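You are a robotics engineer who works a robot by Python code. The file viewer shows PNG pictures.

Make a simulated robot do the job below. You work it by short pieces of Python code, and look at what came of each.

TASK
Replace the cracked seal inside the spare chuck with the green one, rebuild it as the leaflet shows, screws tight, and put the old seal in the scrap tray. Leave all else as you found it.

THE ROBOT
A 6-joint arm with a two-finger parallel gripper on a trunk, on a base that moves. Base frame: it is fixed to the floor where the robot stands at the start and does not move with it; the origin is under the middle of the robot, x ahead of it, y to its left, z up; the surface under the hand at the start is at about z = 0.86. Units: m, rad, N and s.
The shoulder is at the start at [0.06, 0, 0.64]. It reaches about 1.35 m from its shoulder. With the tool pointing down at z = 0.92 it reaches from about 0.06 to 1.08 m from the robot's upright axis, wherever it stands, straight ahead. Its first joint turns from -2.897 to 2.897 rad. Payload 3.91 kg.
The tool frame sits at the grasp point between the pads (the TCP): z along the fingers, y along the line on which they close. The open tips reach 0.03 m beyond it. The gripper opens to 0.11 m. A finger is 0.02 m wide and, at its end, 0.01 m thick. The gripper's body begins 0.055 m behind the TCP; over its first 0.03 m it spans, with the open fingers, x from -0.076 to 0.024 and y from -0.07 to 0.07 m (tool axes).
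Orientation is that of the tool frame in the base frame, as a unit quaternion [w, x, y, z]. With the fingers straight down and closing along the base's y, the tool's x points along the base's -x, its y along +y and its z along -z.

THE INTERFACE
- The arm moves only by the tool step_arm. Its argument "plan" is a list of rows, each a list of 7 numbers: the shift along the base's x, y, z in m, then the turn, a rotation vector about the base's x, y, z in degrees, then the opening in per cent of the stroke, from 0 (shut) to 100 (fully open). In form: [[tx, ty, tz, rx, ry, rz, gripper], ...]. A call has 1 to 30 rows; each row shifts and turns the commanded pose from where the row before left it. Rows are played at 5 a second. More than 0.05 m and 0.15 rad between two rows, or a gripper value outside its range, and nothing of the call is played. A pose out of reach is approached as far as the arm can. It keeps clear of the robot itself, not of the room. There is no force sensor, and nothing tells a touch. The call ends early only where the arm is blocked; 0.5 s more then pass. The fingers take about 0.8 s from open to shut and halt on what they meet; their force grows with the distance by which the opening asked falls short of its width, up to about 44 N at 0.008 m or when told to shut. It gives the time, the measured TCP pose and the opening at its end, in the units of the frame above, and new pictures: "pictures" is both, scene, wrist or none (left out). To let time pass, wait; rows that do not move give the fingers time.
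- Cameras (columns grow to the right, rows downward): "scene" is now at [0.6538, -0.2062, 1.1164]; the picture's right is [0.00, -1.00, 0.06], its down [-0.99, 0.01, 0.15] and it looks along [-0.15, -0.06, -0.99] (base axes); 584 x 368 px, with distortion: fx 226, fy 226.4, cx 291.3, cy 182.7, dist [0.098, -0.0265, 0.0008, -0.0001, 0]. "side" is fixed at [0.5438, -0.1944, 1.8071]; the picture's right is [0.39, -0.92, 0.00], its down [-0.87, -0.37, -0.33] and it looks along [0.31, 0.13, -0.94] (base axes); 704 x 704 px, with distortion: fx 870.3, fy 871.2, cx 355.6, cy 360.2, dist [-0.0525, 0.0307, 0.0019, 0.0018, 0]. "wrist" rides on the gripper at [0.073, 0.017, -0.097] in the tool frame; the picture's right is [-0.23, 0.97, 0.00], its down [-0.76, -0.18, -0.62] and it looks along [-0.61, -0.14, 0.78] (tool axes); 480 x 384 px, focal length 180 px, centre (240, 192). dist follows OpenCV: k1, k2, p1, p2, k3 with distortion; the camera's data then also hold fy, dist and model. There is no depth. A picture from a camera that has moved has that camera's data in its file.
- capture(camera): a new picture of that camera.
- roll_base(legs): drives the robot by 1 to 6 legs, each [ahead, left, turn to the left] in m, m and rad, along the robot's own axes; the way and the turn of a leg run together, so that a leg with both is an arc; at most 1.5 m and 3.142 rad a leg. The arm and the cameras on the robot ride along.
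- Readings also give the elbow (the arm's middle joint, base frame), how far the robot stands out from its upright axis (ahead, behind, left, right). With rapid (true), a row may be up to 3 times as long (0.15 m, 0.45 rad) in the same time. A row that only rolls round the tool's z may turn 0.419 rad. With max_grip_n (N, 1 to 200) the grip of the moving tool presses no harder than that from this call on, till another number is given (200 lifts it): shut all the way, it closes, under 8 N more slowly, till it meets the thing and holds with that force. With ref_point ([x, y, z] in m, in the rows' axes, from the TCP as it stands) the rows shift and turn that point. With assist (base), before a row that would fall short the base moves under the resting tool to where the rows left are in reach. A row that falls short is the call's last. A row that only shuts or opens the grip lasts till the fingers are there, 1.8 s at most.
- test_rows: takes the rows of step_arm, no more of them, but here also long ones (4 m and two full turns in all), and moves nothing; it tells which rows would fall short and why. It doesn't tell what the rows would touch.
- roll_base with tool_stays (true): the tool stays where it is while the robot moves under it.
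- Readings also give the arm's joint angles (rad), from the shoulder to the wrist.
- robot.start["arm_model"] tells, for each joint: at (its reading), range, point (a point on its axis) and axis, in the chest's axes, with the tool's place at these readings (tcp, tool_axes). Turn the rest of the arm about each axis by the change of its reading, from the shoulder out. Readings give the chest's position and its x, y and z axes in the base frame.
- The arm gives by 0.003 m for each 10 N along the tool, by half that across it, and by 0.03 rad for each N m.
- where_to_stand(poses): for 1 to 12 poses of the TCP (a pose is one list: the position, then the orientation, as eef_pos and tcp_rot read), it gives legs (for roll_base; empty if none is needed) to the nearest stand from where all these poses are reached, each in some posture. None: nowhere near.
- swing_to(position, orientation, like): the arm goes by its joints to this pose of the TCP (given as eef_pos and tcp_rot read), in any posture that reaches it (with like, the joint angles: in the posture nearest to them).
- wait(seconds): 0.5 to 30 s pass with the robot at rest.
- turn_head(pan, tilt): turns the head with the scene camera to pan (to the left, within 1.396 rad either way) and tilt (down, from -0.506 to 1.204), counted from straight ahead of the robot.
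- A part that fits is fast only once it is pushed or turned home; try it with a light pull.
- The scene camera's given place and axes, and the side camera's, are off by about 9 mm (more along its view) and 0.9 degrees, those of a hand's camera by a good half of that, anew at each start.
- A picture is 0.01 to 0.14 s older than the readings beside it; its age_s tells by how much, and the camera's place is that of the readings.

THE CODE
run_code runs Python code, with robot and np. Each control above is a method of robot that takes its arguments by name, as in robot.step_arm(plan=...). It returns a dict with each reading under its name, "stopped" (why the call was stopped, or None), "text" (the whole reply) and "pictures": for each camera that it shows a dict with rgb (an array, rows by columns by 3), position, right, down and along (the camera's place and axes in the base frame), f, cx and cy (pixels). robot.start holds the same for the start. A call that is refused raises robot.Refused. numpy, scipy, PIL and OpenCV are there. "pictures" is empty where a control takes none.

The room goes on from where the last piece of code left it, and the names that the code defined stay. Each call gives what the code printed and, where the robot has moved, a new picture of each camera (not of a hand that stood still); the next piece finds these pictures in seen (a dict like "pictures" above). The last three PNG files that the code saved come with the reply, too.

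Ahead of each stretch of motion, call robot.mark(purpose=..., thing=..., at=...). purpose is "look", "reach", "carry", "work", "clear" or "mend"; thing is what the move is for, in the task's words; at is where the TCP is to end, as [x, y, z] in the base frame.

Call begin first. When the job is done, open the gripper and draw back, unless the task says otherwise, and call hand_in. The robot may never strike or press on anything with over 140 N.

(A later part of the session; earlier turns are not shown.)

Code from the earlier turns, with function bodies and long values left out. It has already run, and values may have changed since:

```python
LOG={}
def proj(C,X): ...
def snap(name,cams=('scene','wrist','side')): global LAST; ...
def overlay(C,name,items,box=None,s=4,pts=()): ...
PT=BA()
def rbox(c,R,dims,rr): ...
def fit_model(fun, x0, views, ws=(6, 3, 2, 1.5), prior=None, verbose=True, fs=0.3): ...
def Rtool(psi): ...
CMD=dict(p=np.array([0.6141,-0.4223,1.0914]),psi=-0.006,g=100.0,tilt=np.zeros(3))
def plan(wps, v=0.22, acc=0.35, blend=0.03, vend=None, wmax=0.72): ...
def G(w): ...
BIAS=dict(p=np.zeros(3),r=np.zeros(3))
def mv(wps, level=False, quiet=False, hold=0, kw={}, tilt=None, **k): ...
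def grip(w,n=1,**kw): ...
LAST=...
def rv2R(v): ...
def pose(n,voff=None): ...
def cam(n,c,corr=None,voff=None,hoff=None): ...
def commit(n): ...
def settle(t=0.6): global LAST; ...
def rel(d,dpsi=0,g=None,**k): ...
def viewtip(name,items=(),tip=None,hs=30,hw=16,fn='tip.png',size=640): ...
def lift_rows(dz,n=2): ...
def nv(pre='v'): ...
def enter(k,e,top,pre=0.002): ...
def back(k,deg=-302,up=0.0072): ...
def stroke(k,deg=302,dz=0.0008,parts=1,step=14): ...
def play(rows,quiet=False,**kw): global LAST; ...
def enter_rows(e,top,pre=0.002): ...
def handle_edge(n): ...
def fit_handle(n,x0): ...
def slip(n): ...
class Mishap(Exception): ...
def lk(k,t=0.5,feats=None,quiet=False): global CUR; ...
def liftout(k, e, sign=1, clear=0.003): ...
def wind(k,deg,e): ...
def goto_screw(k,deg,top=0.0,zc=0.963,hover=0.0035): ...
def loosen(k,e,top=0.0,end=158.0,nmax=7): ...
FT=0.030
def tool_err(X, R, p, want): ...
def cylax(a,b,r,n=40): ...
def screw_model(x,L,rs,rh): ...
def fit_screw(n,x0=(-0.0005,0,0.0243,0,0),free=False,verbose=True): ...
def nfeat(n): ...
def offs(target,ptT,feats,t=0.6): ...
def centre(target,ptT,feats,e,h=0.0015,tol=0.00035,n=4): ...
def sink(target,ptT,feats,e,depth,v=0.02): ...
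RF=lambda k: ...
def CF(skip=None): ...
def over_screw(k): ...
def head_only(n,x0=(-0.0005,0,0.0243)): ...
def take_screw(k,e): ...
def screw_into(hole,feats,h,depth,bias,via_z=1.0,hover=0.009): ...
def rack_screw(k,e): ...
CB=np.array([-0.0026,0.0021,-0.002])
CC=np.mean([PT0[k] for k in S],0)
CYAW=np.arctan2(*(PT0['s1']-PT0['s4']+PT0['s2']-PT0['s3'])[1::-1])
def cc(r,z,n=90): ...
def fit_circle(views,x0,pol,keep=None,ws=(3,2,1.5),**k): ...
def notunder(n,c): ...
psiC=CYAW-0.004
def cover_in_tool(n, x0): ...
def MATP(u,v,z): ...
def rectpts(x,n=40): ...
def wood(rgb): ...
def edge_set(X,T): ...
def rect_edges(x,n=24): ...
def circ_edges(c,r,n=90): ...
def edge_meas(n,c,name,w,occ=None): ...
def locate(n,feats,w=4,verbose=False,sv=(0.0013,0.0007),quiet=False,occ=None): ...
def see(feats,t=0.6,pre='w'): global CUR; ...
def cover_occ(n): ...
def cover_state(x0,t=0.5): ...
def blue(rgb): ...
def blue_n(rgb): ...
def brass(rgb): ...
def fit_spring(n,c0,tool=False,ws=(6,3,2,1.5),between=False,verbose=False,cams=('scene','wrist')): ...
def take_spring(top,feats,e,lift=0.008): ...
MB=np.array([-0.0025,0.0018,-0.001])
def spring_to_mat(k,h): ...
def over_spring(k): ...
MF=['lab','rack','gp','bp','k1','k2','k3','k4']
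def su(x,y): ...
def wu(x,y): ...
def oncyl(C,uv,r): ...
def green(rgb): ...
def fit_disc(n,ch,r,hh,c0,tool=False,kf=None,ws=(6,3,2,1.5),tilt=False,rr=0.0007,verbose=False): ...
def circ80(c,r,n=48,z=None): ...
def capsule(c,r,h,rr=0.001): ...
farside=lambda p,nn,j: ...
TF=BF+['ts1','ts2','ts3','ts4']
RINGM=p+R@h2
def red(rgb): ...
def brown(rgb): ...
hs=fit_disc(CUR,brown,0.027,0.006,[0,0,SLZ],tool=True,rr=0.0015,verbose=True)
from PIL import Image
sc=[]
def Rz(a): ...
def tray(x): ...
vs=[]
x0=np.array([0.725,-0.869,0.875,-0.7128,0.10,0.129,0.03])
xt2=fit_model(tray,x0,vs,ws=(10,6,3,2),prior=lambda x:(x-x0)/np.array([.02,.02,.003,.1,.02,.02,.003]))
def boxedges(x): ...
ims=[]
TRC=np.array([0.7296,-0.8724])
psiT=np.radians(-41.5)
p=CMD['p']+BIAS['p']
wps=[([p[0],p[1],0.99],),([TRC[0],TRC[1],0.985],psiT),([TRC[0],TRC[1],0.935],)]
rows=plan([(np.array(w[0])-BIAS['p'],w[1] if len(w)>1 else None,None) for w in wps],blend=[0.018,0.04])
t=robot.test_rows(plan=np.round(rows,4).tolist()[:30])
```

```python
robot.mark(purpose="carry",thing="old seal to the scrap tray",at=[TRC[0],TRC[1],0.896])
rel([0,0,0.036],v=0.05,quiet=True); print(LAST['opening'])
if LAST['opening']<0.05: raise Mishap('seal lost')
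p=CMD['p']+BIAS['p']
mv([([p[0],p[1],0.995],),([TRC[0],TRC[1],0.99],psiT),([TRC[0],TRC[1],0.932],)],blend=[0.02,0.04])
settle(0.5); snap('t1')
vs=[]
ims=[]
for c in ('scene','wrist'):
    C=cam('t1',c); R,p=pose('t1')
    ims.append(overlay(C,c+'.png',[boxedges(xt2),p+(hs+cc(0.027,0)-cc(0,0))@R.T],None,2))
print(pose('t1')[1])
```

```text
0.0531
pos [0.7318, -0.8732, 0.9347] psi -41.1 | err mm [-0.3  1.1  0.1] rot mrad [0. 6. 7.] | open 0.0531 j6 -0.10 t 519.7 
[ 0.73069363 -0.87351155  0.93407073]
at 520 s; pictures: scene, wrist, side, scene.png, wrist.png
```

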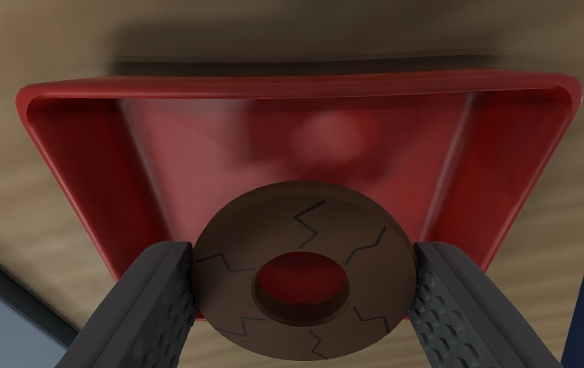

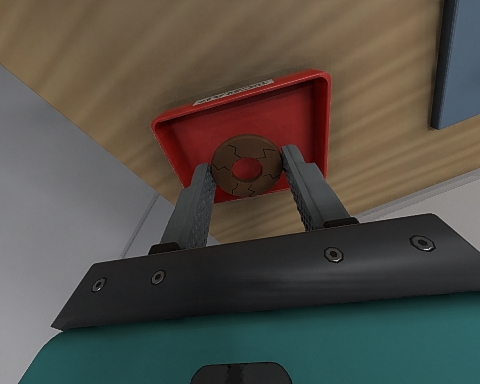

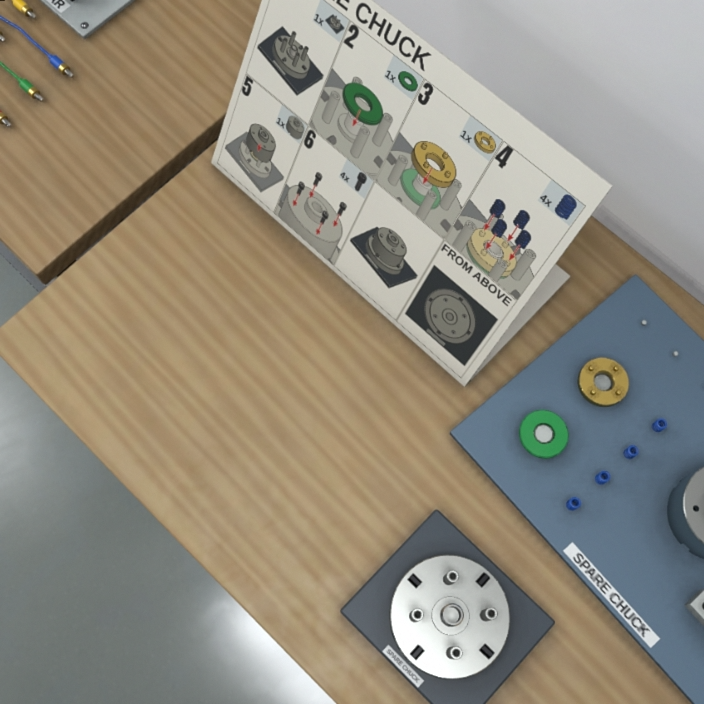

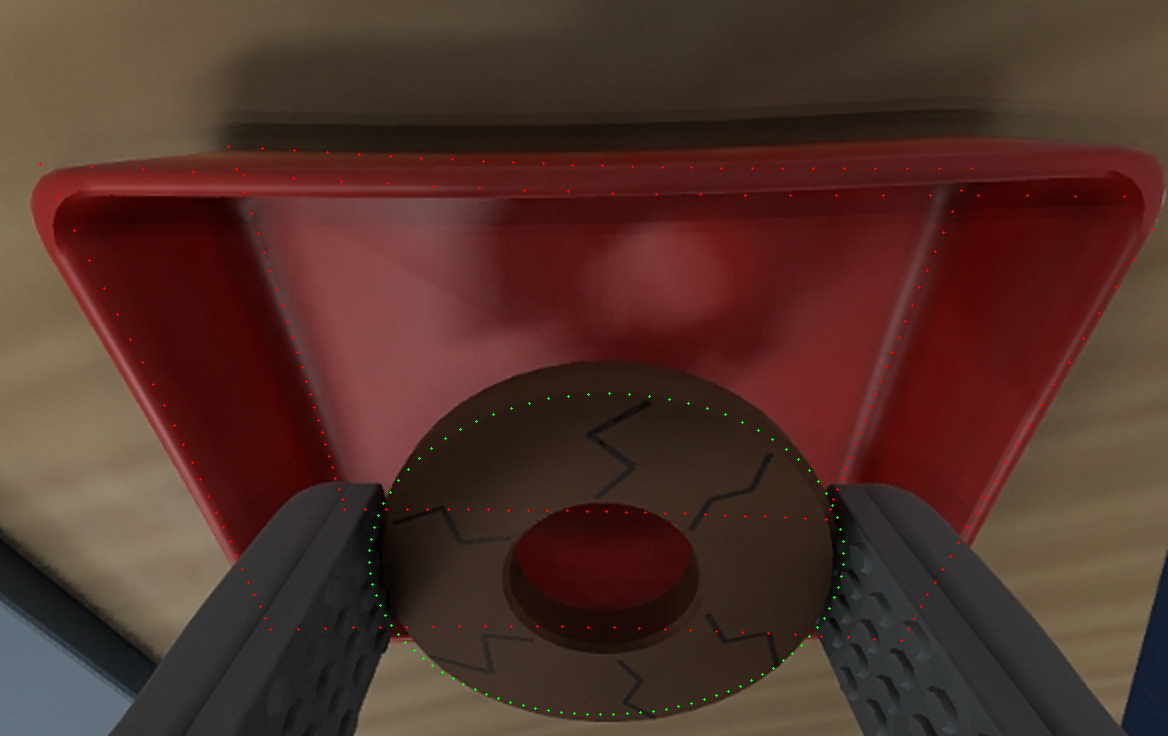

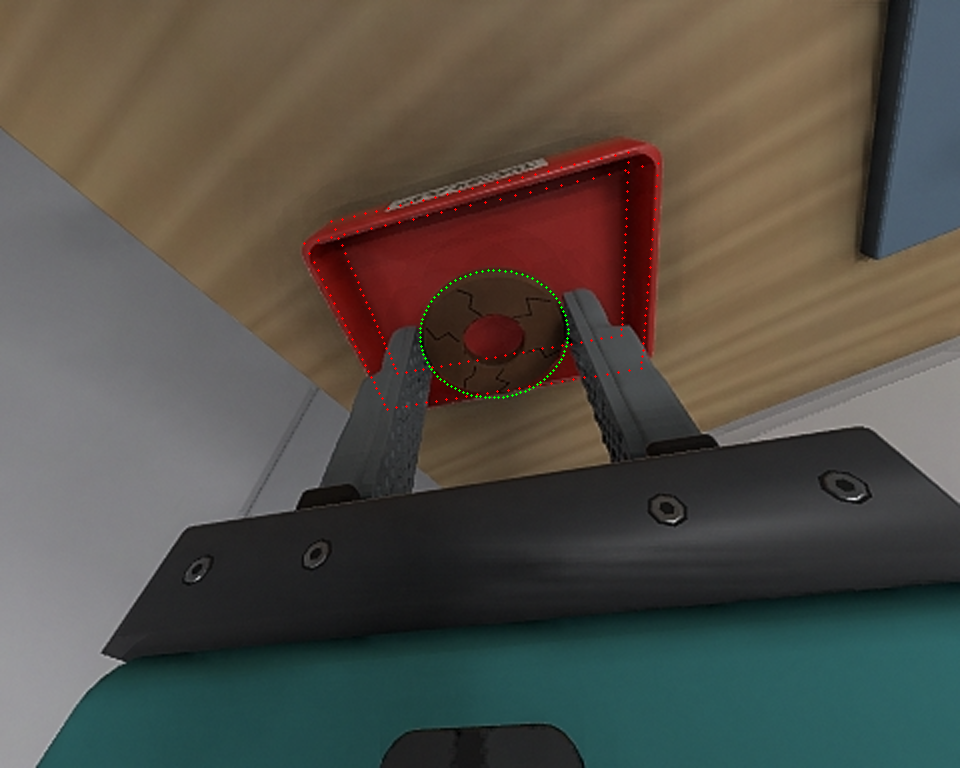

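```python
R,p=pose('t1'); b0=np.array(LAST['eef_pos'])-CMD['p']
rel([-0.002,0.001,0.8935-p[2]],v=0.06,vend=(0.006,0.02))
settle(0.4); snap('t2'); print(pose('t2')[1], 'bias change',np.round((np.array(LAST['eef_pos'])-CMD['p']-b0)*1000,1))
print(np.round(fit_disc('t2',brown,0.027,0.006,hs,tool=True)*1000,1))
```

```text
pos [0.7283, -0.8729, 0.8948] psi -41.1 | err mm [-1.8  0.4  0.8] rot mrad [0. 6. 7.] | open 0.0531 j6 -0.10 t 521.7 
Traceback (most recent call last):
  File "code94", line 3, in <module>
    settle(0.4); snap('t2'); print(pose('t2')[1], 'bias change',np.round((np.array(LAST['eef_pos'])-CMD['p']-b0)*1000,1))
    ~~~~~~^^^^^
  File "code33", line 5, in settle
    LAST=robot.wait(seconds=t)
Refused: 0.4 is not a number from 0.5 to 30
at 522 s; pictures: scene, wrist, side
```

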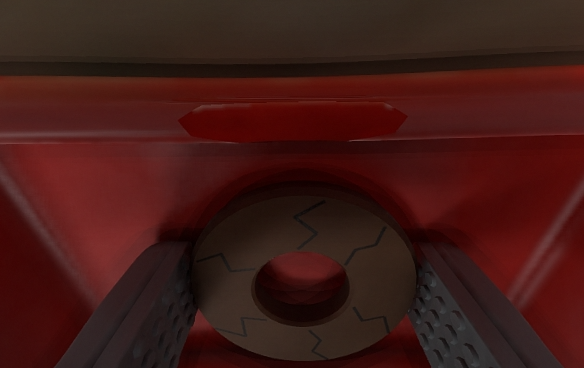

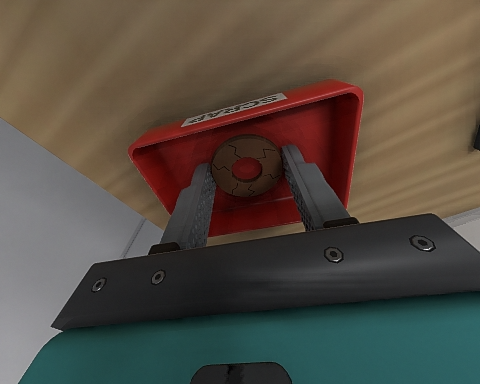

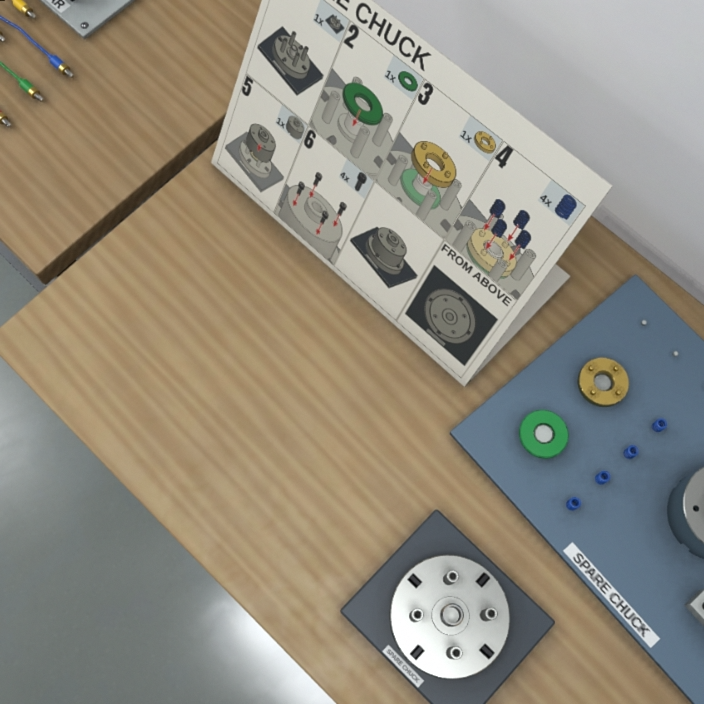

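```python
rel([0,0,-0.0018],v=0.02)
robot.mark(purpose="clear",thing="old seal in the scrap tray",at=[TRC[0],TRC[1],0.94])
grip(0.066,quiet=True)
snap('t2'); print(LAST['opening'], LAST['eef_pos'])
print(MF, PT['gp'])
GS=np.array([0.8385,-0.2981,0.8818])
```

```text
pos [0.7283, -0.873, 0.8945] psi -41.0 | err mm [-1.8  0.3  2.3] rot mrad [-0.  4.  9.] | open 0.0531 j6 -0.10 t 522.0 
0.0659 [0.7271, -0.873, 0.8945]
['lab', 'rack', 'gp', 'bp', 'k1', 'k2', 'k3', 'k4'] [ 0.83840565 -0.29807117  0.88049171]
at 523 s; pictures: scene, wrist, side
```

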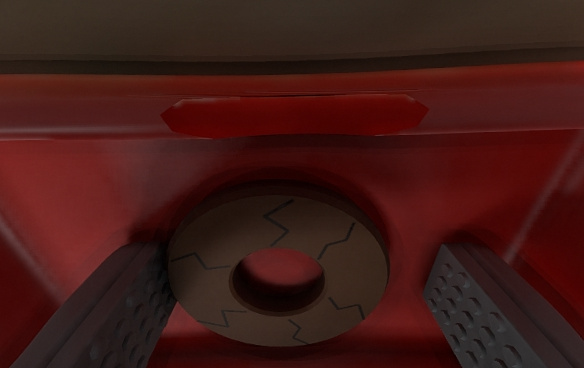

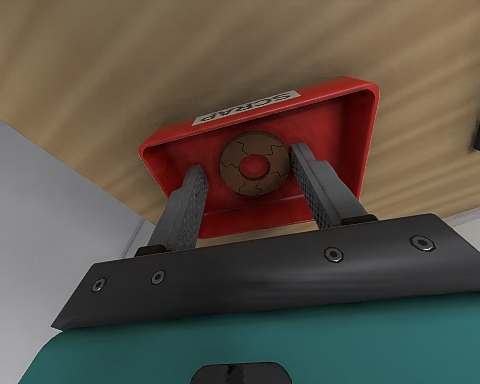

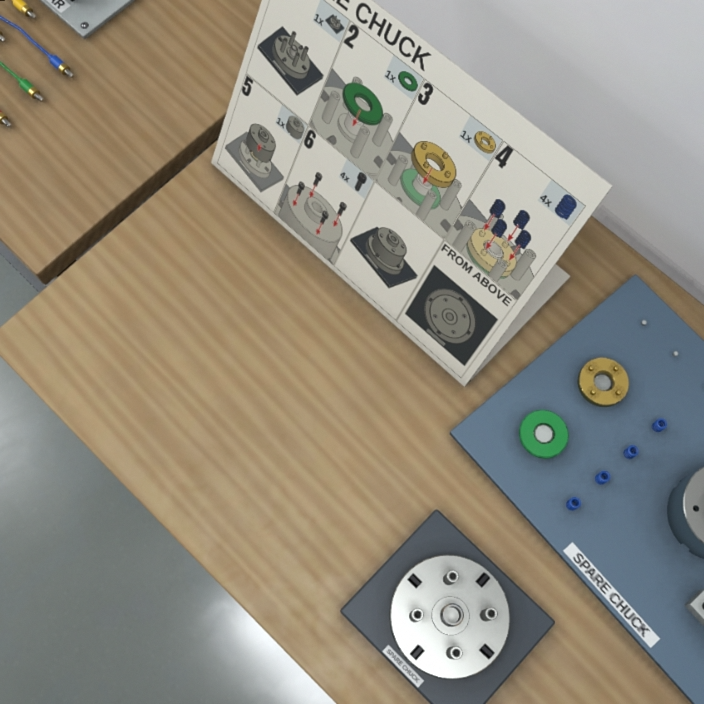

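```python
p=CMD['p']+BIAS['p']; BIAS['p']=MB.copy()
hov=GS+[0,0,FT+0.012]
robot.mark(purpose="reach",thing="green seal",at=(GS+[0,0,0.0226]).tolist())
rel([0,0,0.012],v=0.05,quiet=True)
snap('t3',('scene','wrist'))
print(np.round(fit_disc('t3',brown,0.027,0.006,hs+[0,0.005,0.011],tool=True)*1000,1))
mv([([p[0],p[1],1.0],None,G(0.066)),([0.72,-0.55,1.02],np.radians(-30),G(0.066)),([hov[0],hov[1],0.985],psiC,G(0.066)),(hov,)],blend=[0.05,0.1,0.04])
R,p=see(MF); print(p,nfeat(CUR),BIAS)
g=fit_disc(CUR,green,0.027,0.006,GS,verbose=True); print(g)
viewtip(CUR,[g+cc(0.027,0)-cc(0,0)],tip=R.T@(g-p),hs=170,hw=70)
```

```text
[-2.   5.6 31.5]
pos [0.8377, -0.3004, 0.9247] psi -20.9 | err mm [-3.3 -0.5 -0.1] rot mrad [5. 3. 6.] | open 0.0660 j6 0.25 t 529.0 
[ 0.83709244 -0.29929503  0.92430687] [0, 3] {'p': array([-0.00394068,  0.00063906, -0.0004521 ]), 'r': array([0.00216793, 0.00407483, 0.00576346])}
fit [ 0.8382 -0.2981  0.8817] med res 0.37 n 396 [193, 200]
[ 0.83818174 -0.29807093  0.88173375]
at 530 s; pictures: scene, wrist, side, tip.png
```

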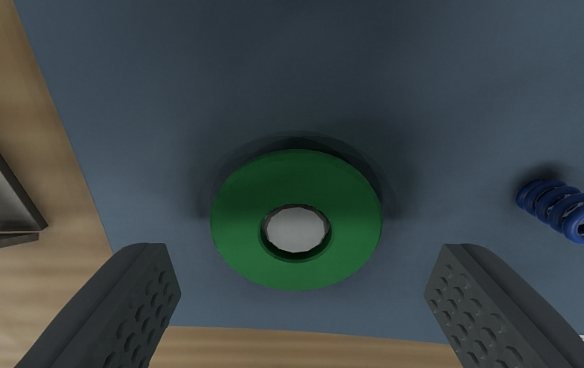

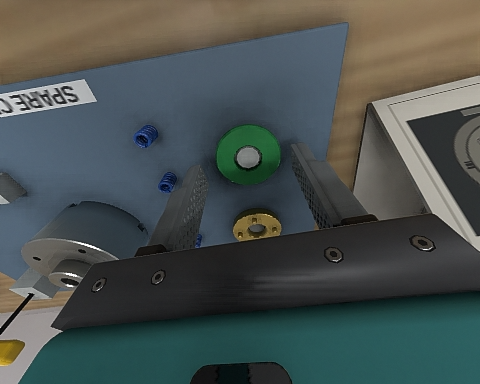

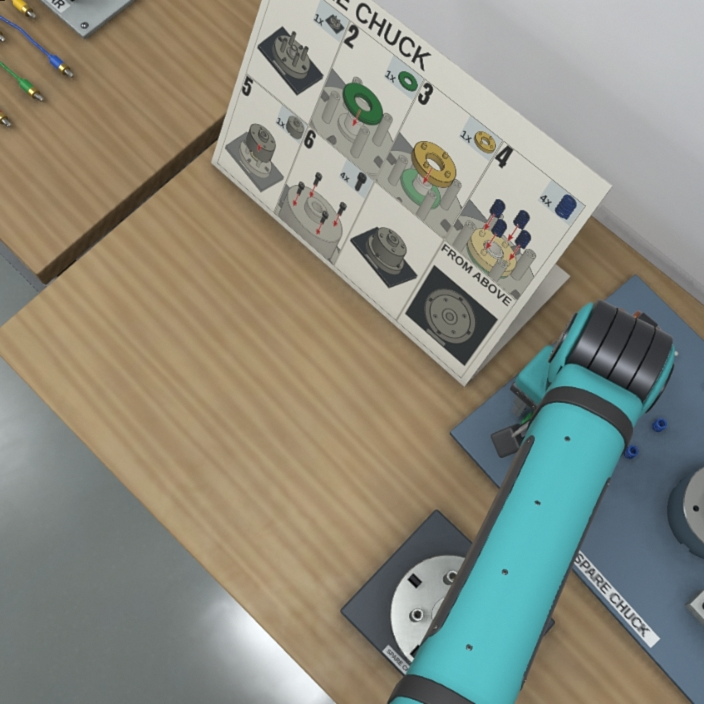

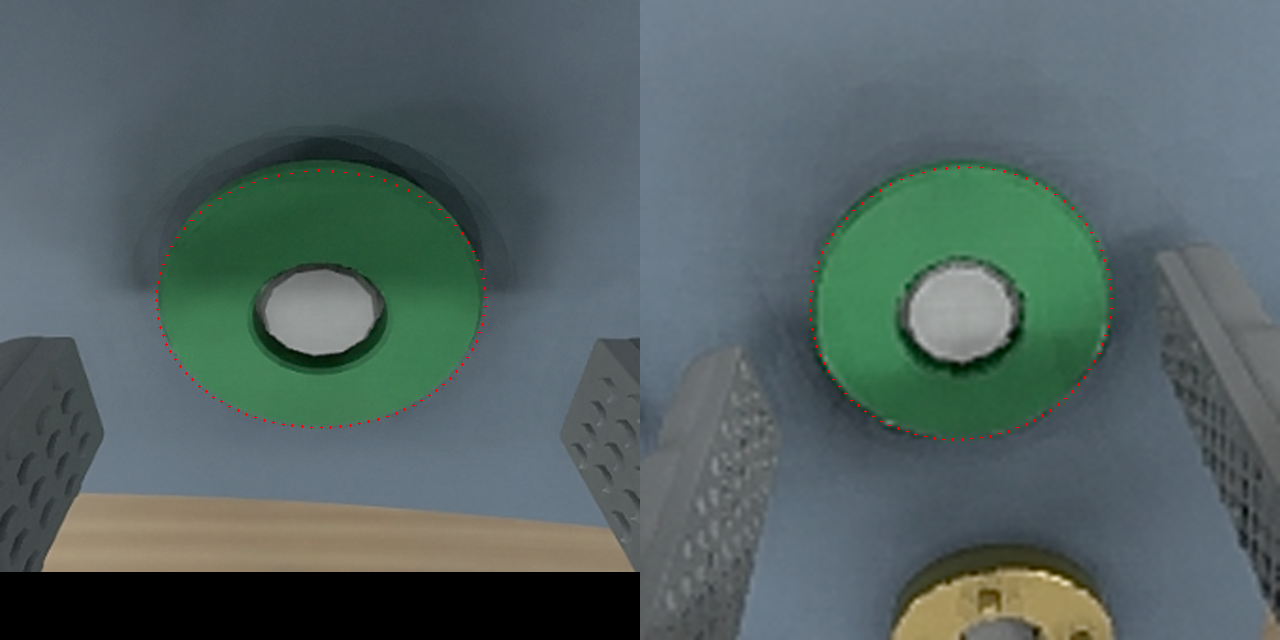

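```python
GS=g.copy(); e=p+R@np.array([0,0,0.0226])-GS; print(np.round(e*1000,1))
rel([-e[0]*.85,-e[1]*.85,-e[2]],g=G(0.062),v=0.05,quiet=True)
R,p=see(MF,t=0.5); g=fit_disc(CUR,green,0.027,0.006,[0,0,0.0226],tool=True,kf=None); print('seal in tool',np.round(g*1000,1))
if np.hypot(g[0],g[1])>0.002 or abs(g[2]-0.0226)>0.002: raise Mishap('off')
grip(0,max_grip_n=25,quiet=True); print(LAST['opening'])
robot.mark(purpose="carry",thing="green seal to the chuck",at=[CC[0],CC[1],0.9246])
rel([0,0,0.010],v=0.03,quiet=True)
settle(0.5); snap('g1',('scene','wrist')); hg=fit_disc('g1',green,0.027,0.006,g,tool=True,verbose=True,tilt=True); print(np.round(hg*1000,1),LAST['opening'])
viewtip('g1',[],tip=hg[:3],hs=170,hw=70)
```

```text
[-1.2 -1.2 20. ]
seal in tool [ 0.4 -1.1 22.6]
0.0527
fit [ 0.0004 -0.0002  0.0217 -0.0377  0.0005] med res 0.31 n 338 [171, 162]
[  0.4  -0.2  21.7 -37.7   0.5] 0.0527
at 534 s; pictures: scene, wrist, side, tip.png
```

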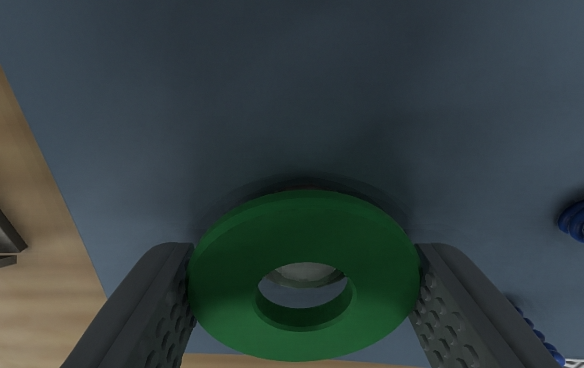

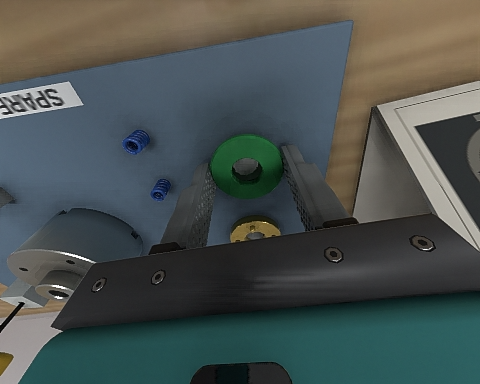

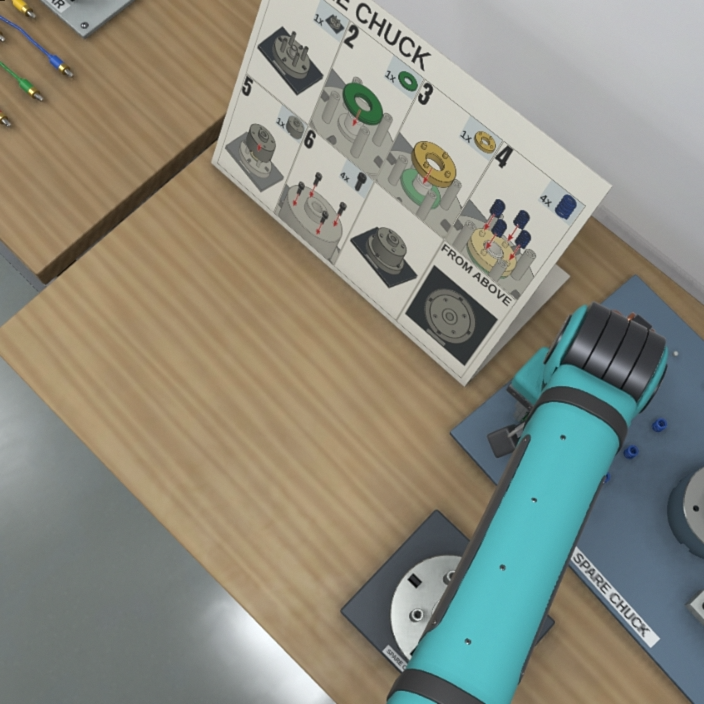

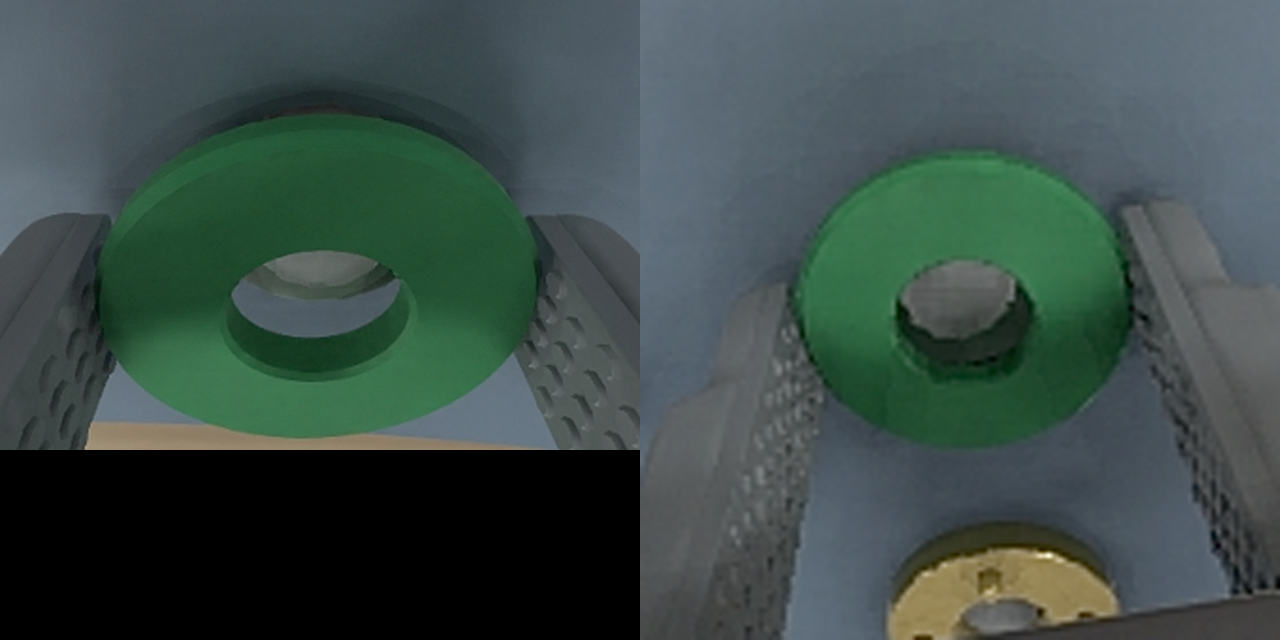

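```python
p=CMD['p']+BIAS['p']; BIAS['p']=CB.copy(); hb=hg[:3]+[0,0,0.006]
C3=lambda z:np.array([CC[0],CC[1],z])
tgt=C3(0.935)-Rtool(psiC)@hb
mv([([p[0],p[1],0.985],),([tgt[0],tgt[1],0.99],psiC),(tgt,)],blend=[0.04,0.02],quiet=True)
R,p=see(TF); hg=fit_disc(CUR,green,0.027,0.006,hg,tool=True,verbose=True,tilt=True); hb=hg[:3]+[0,0,0.006]
e=p+R@hb-C3(0.914); print(CUR,np.round(e*1000,1),nfeat(CUR),LOG[CUR]['ed'],BIAS,LAST['opening'])
```

```text
fit [ 0.0007 -0.0003  0.0215 -0.0385 -0.0009] med res 0.27 n 290 [144, 141]
w132 [-1.1 -0.2 22.1] [2, 9] {('scene', 'plate'): (40, -0.13), ('scene', 'flange'): (48, -0.64), ('wrist', 'plate'): (71, -0.13), ('wrist', 'flange'): (60, -0.09)} {'p': array([-0.00327795,  0.00182158, -0.00121982]), 'r': array([0.00174643, 0.00388169, 0.0050687 ])} 0.0527
at 537 s; pictures: scene, wrist, side
```

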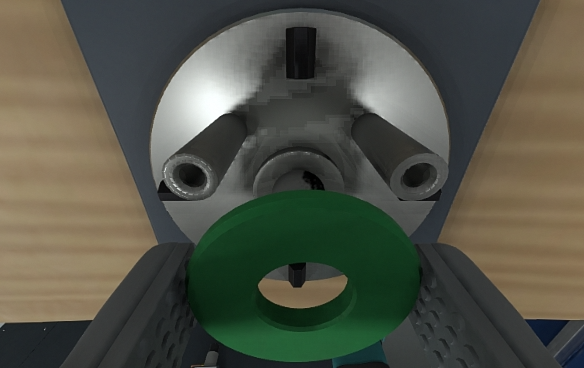

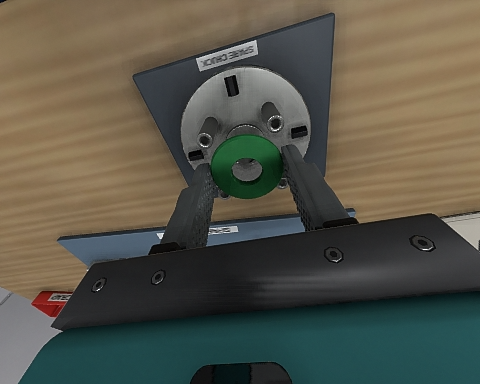

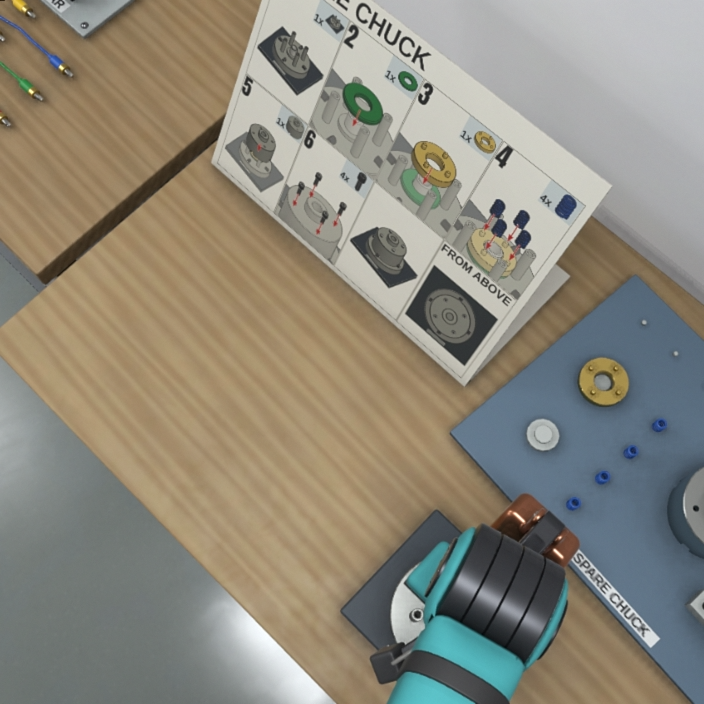

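```python
rel([-e[0]*.85,-e[1]*.85,-e[2]+0.002],v=0.05,quiet=True)
e=offs(C3(0.914),hb,TF,t=0.5); bz=BIAS['p'][2]
if np.hypot(*e[:2])>0.0012: raise Mishap('off centre')
robot.mark(purpose="work",thing="green seal on to the hub",at=[CC[0],CC[1],0.9236])
rel([-e[0]*.6,-e[1]*.6,-e[2]-0.007],v=0.02,quiet=True)
e=offs(C3(0.896),hb,TF,t=0.5); h2=fit_disc(CUR,green,0.027,0.006,hg,tool=True,verbose=True,tilt=True)
```

```text
w133 off [ 0.55 -0.25  0.27] bias [-2.6  1.6 -2.9] rot [2. 4. 6.] [0, 8] open 0.0527
w134 off [-0.37  0.35 12.19] bias [-3.1  2.1 -1.7] rot [2. 7. 5.] [3, 5] open 0.0527
fit [ 0.0004 -0.0002  0.0214 -0.0372  0.0114] med res 0.42 n 320 [152, 163]
at 540 s; pictures: scene, wrist, side
```

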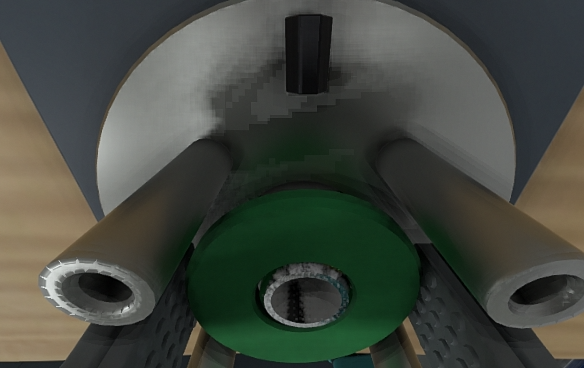

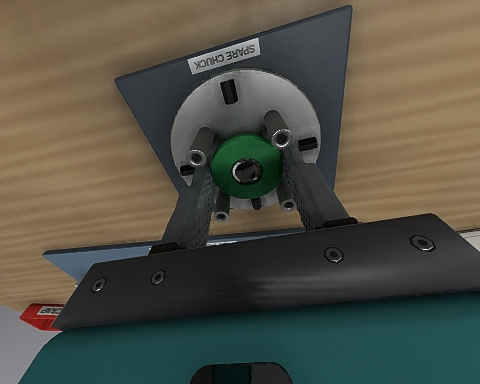

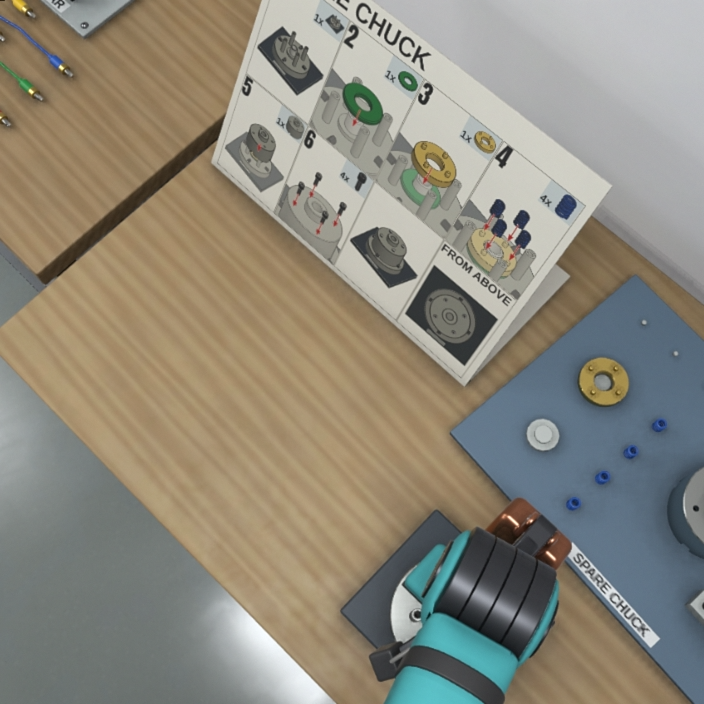

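```python
rel([0,0,-e[2]-0.0035],v=0.02,quiet=True)
e=offs(C3(0.896),hb,TF,t=0.5); h2=fit_disc(CUR,green,0.027,0.006,hg,tool=True,verbose=True,tilt=True); R,p=pose(CUR); print('seal top',np.round(p+R@h2[:3],4))
```

```text
w135 off [-0.29  0.24 -0.42] bias [-3.   2.1  1.4] rot [-2.  8.  4.] [0, 5] open 0.0527
fit [ 0.0004 -0.0001  0.0216 -0.0496  0.0091] med res 0.37 n 252 [122, 125]
seal top [ 0.6174 -0.2723  0.9015]
at 542 s; pictures: scene, wrist, side
```

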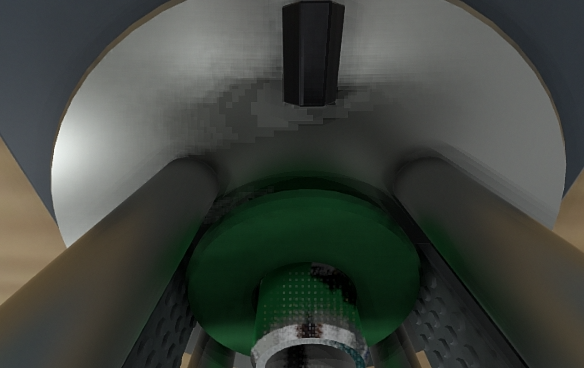

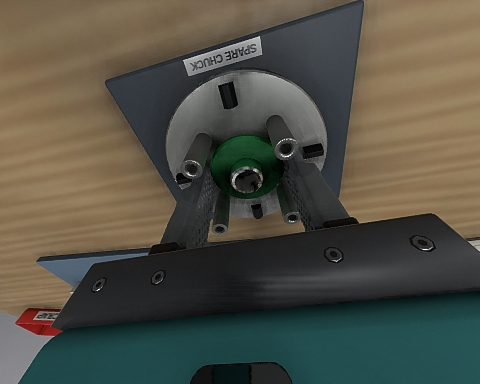

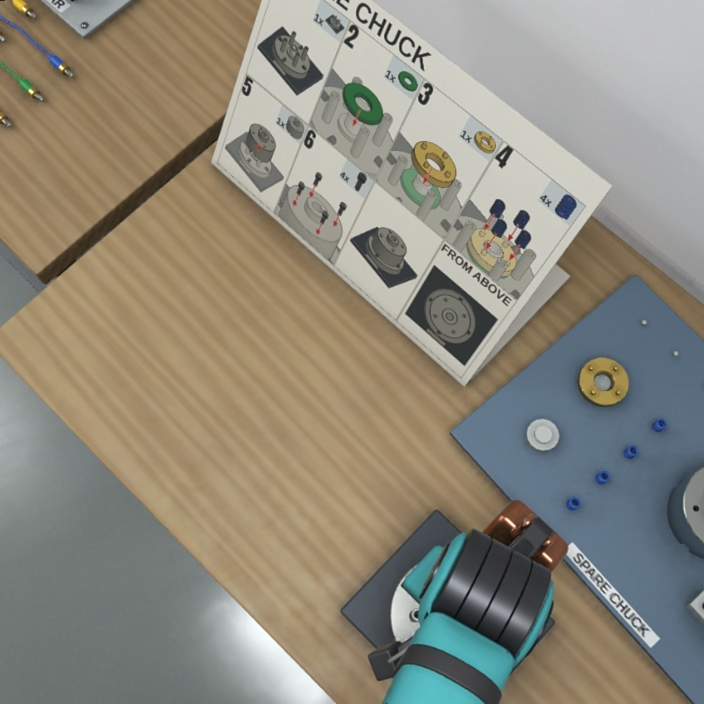

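```python
robot.mark(purpose="clear",thing="green seal seated",at=[CC[0],CC[1],0.97])
rel([0,0,0.0028],v=0.02,quiet=True)
grip(0.060,quiet=True)
rel([0,0,0.022],v=0.06,quiet=True)
R,p=see(TF,t=0.5); g=fit_disc(CUR,green,0.027,0.006,C3(0.902),verbose=True,tilt=True); print(np.round((g[:3]-C3(0.902))*1000,1),g[3:])
viewtip(CUR,[C3(0.902)+cc(0.027,0)-cc(0,0)],tip=R.T@(C3(0.902)-p),hs=130,hw=50)
```

```text
fit [ 0.6177 -0.2723  0.9009  0.0011  0.0066] med res 0.34 n 356 [169, 182]
[ 0.3  0.4 -1.1] [0.00105389 0.00657218]
at 545 s; pictures: scene, wrist, side, tip.png
```

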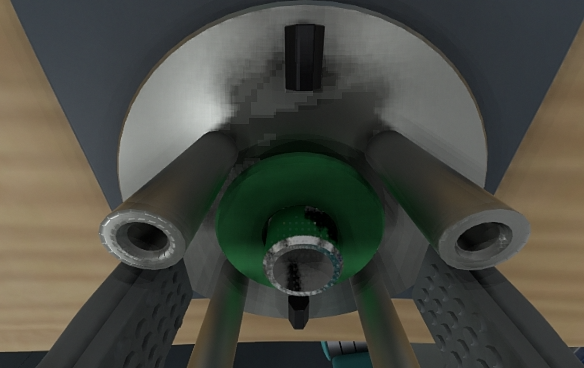

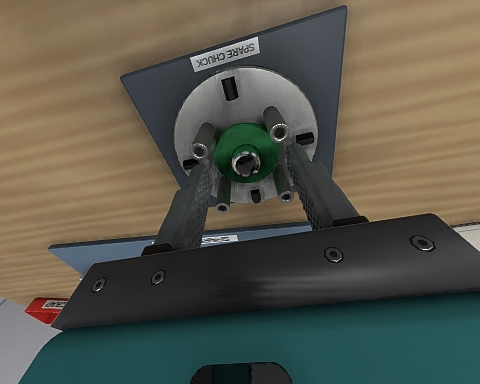

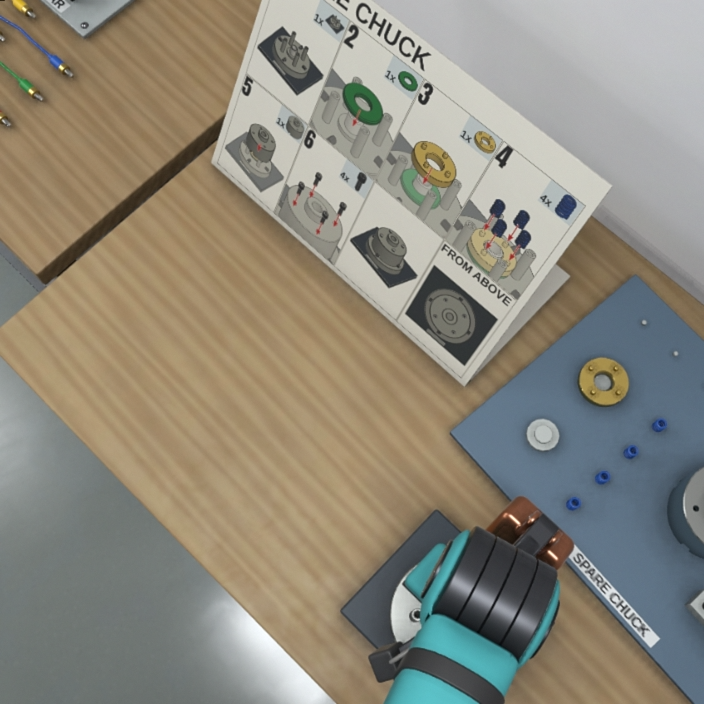

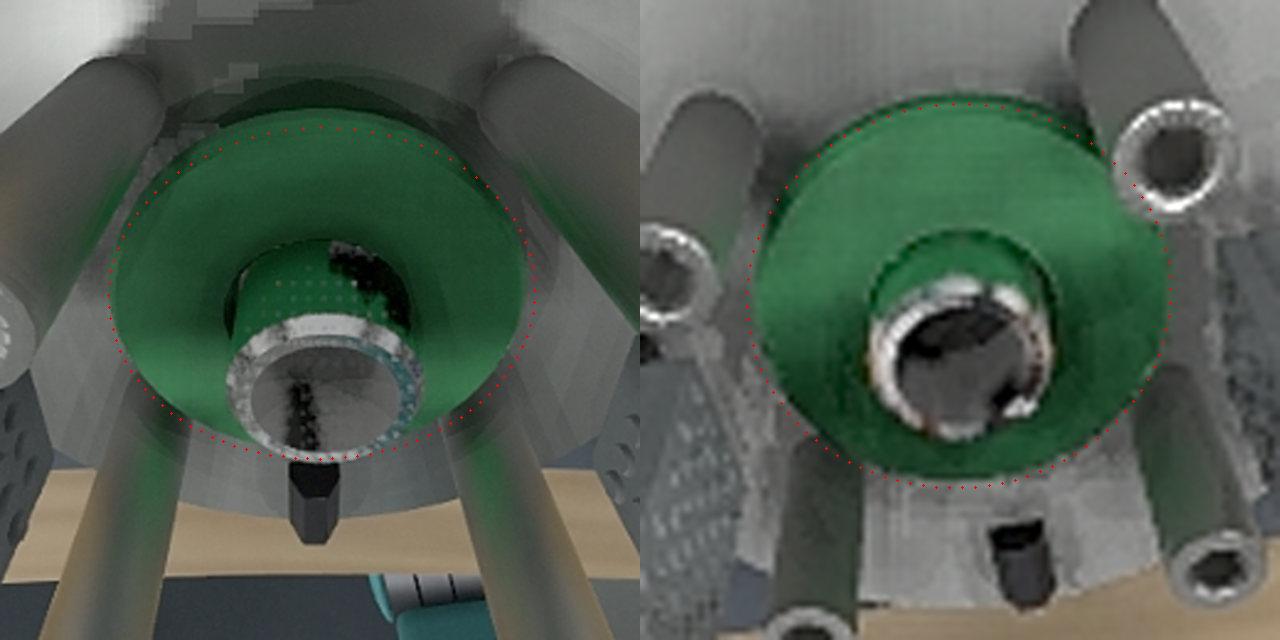

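```python
p=CMD['p']+BIAS['p']; BIAS['p']=np.array([-0.0032,0.0012,-0.0008])
hov=RINGM+[0,0,FT+0.013]
robot.mark(purpose="reach",thing="brass ring",at=(RINGM+[0,0,0.0225]).tolist())
mv([([p[0],p[1],0.99],None,G(0.060)),([hov[0],hov[1],0.985],psiC,G(0.068)),(hov,)],blend=[0.02,0.04],quiet=True)
MF2=[f for f in MF if f not in ('gp','bp')]
R,p=see(MF2); print(p,nfeat(CUR),BIAS)
g=fit_disc(CUR,brass,0.028,0.010,RINGM,verbose=True); print(g)
def ringpegs(c,yaw,z=0.005): return [c+Rz(yaw+k*np.pi/2)@np.array([0.02,0,z])+cc(0.0025,0)[::3]-cc(0,0)[::3] for k in range(4)]
viewtip(CUR,[g+cc(0.028,0)-cc(0,0)]+ringpegs(g,CYAW),tip=R.T@(g-p),hs=110,hw=45)
```

```text
[ 0.92474962 -0.34172445  0.92071394] [0, 3] {'p': array([-0.0023835 ,  0.00010964, -0.00284503]), 'r': array([0.00046788, 0.00099287, 0.00433104])}
fit [ 0.924  -0.3407  0.8792] med res 0.39 n 353 [180, 170]
[ 0.92399198 -0.34066419  0.8792493 ]
at 549 s; pictures: scene, wrist, side, tip.png
```

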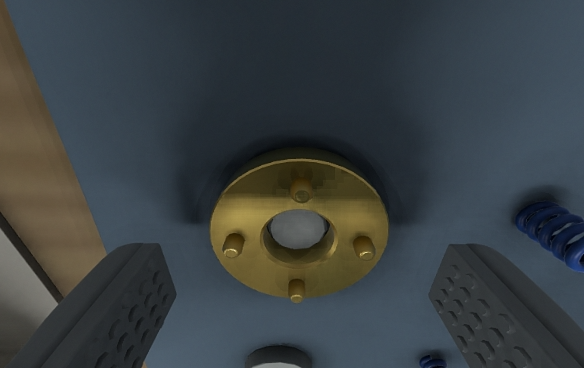

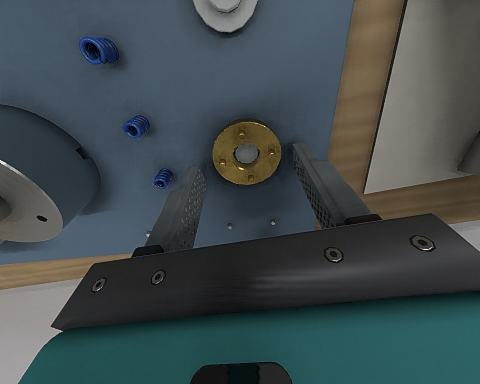

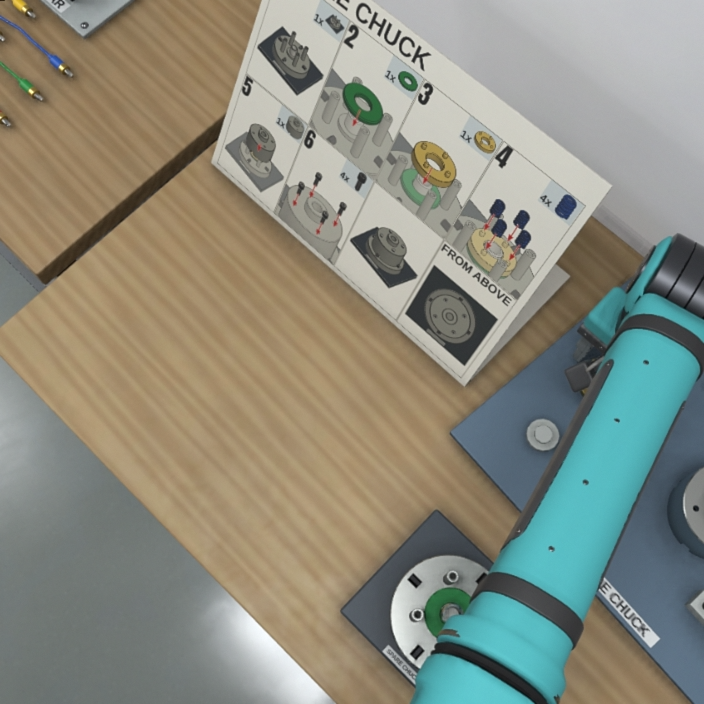

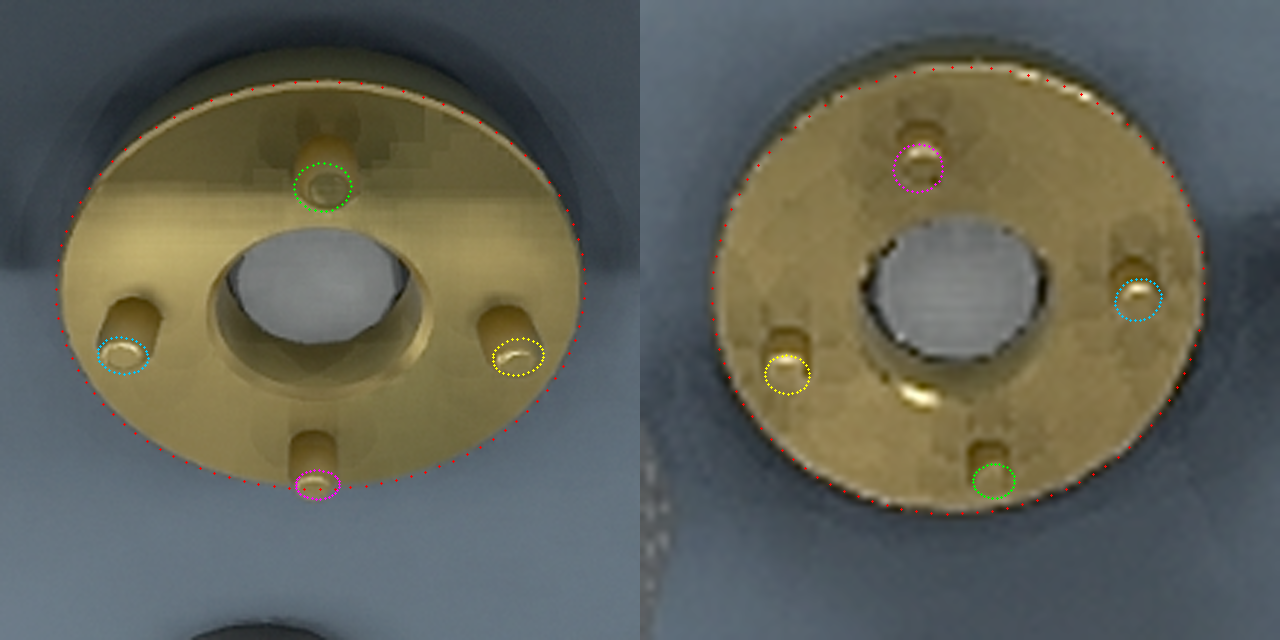

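```python
RINGM=g.copy(); e=p+R@np.array([0,0,0.0225])-RINGM; print(np.round(e*1000,1))
rel([-e[0]*.9,-e[1]*.9,-e[2]],g=G(0.064),v=0.05,quiet=True)
R,p=see(MF2,t=0.5); g=fit_disc(CUR,brass,0.028,0.010,[0,0,0.0225],tool=True); print('ring in tool',np.round(g*1000,1))
if np.hypot(g[0],g[1])>0.002 or abs(g[2]-0.0225)>0.002: raise Mishap('off')
grip(0,max_grip_n=30,quiet=True); print(LAST['opening'])
robot.mark(purpose="carry",thing="brass ring to the chuck",at=[CC[0],CC[1],0.9345])
rel([0,0,0.014],v=0.03,quiet=True)
settle(0.5); snap('g2',('scene','wrist')); hr=fit_disc('g2',brass,0.028,0.010,g,tool=True,verbose=True,tilt=True); print(np.round(hr*1000,1),LAST['opening'])
R,p=pose('g2'); c=p+R@hr[:3]
viewtip('g2',[c+cc(0.028,0)-cc(0,0)]+ringpegs(c,CYAW-0.017),tip=hr[:3],hs=130,hw=45)
```

```text
[ 0.7 -1.  19. ]
ring in tool [ 1.  -0.1 22.3]
0.0556
fit [ 0.0012  0.0001  0.022  -0.0003  0.0014] med res 0.33 n 351 [176, 170]
[ 1.2  0.1 22.  -0.3  1.4] 0.0556
at 554 s; pictures: scene, wrist, side, tip.png
```

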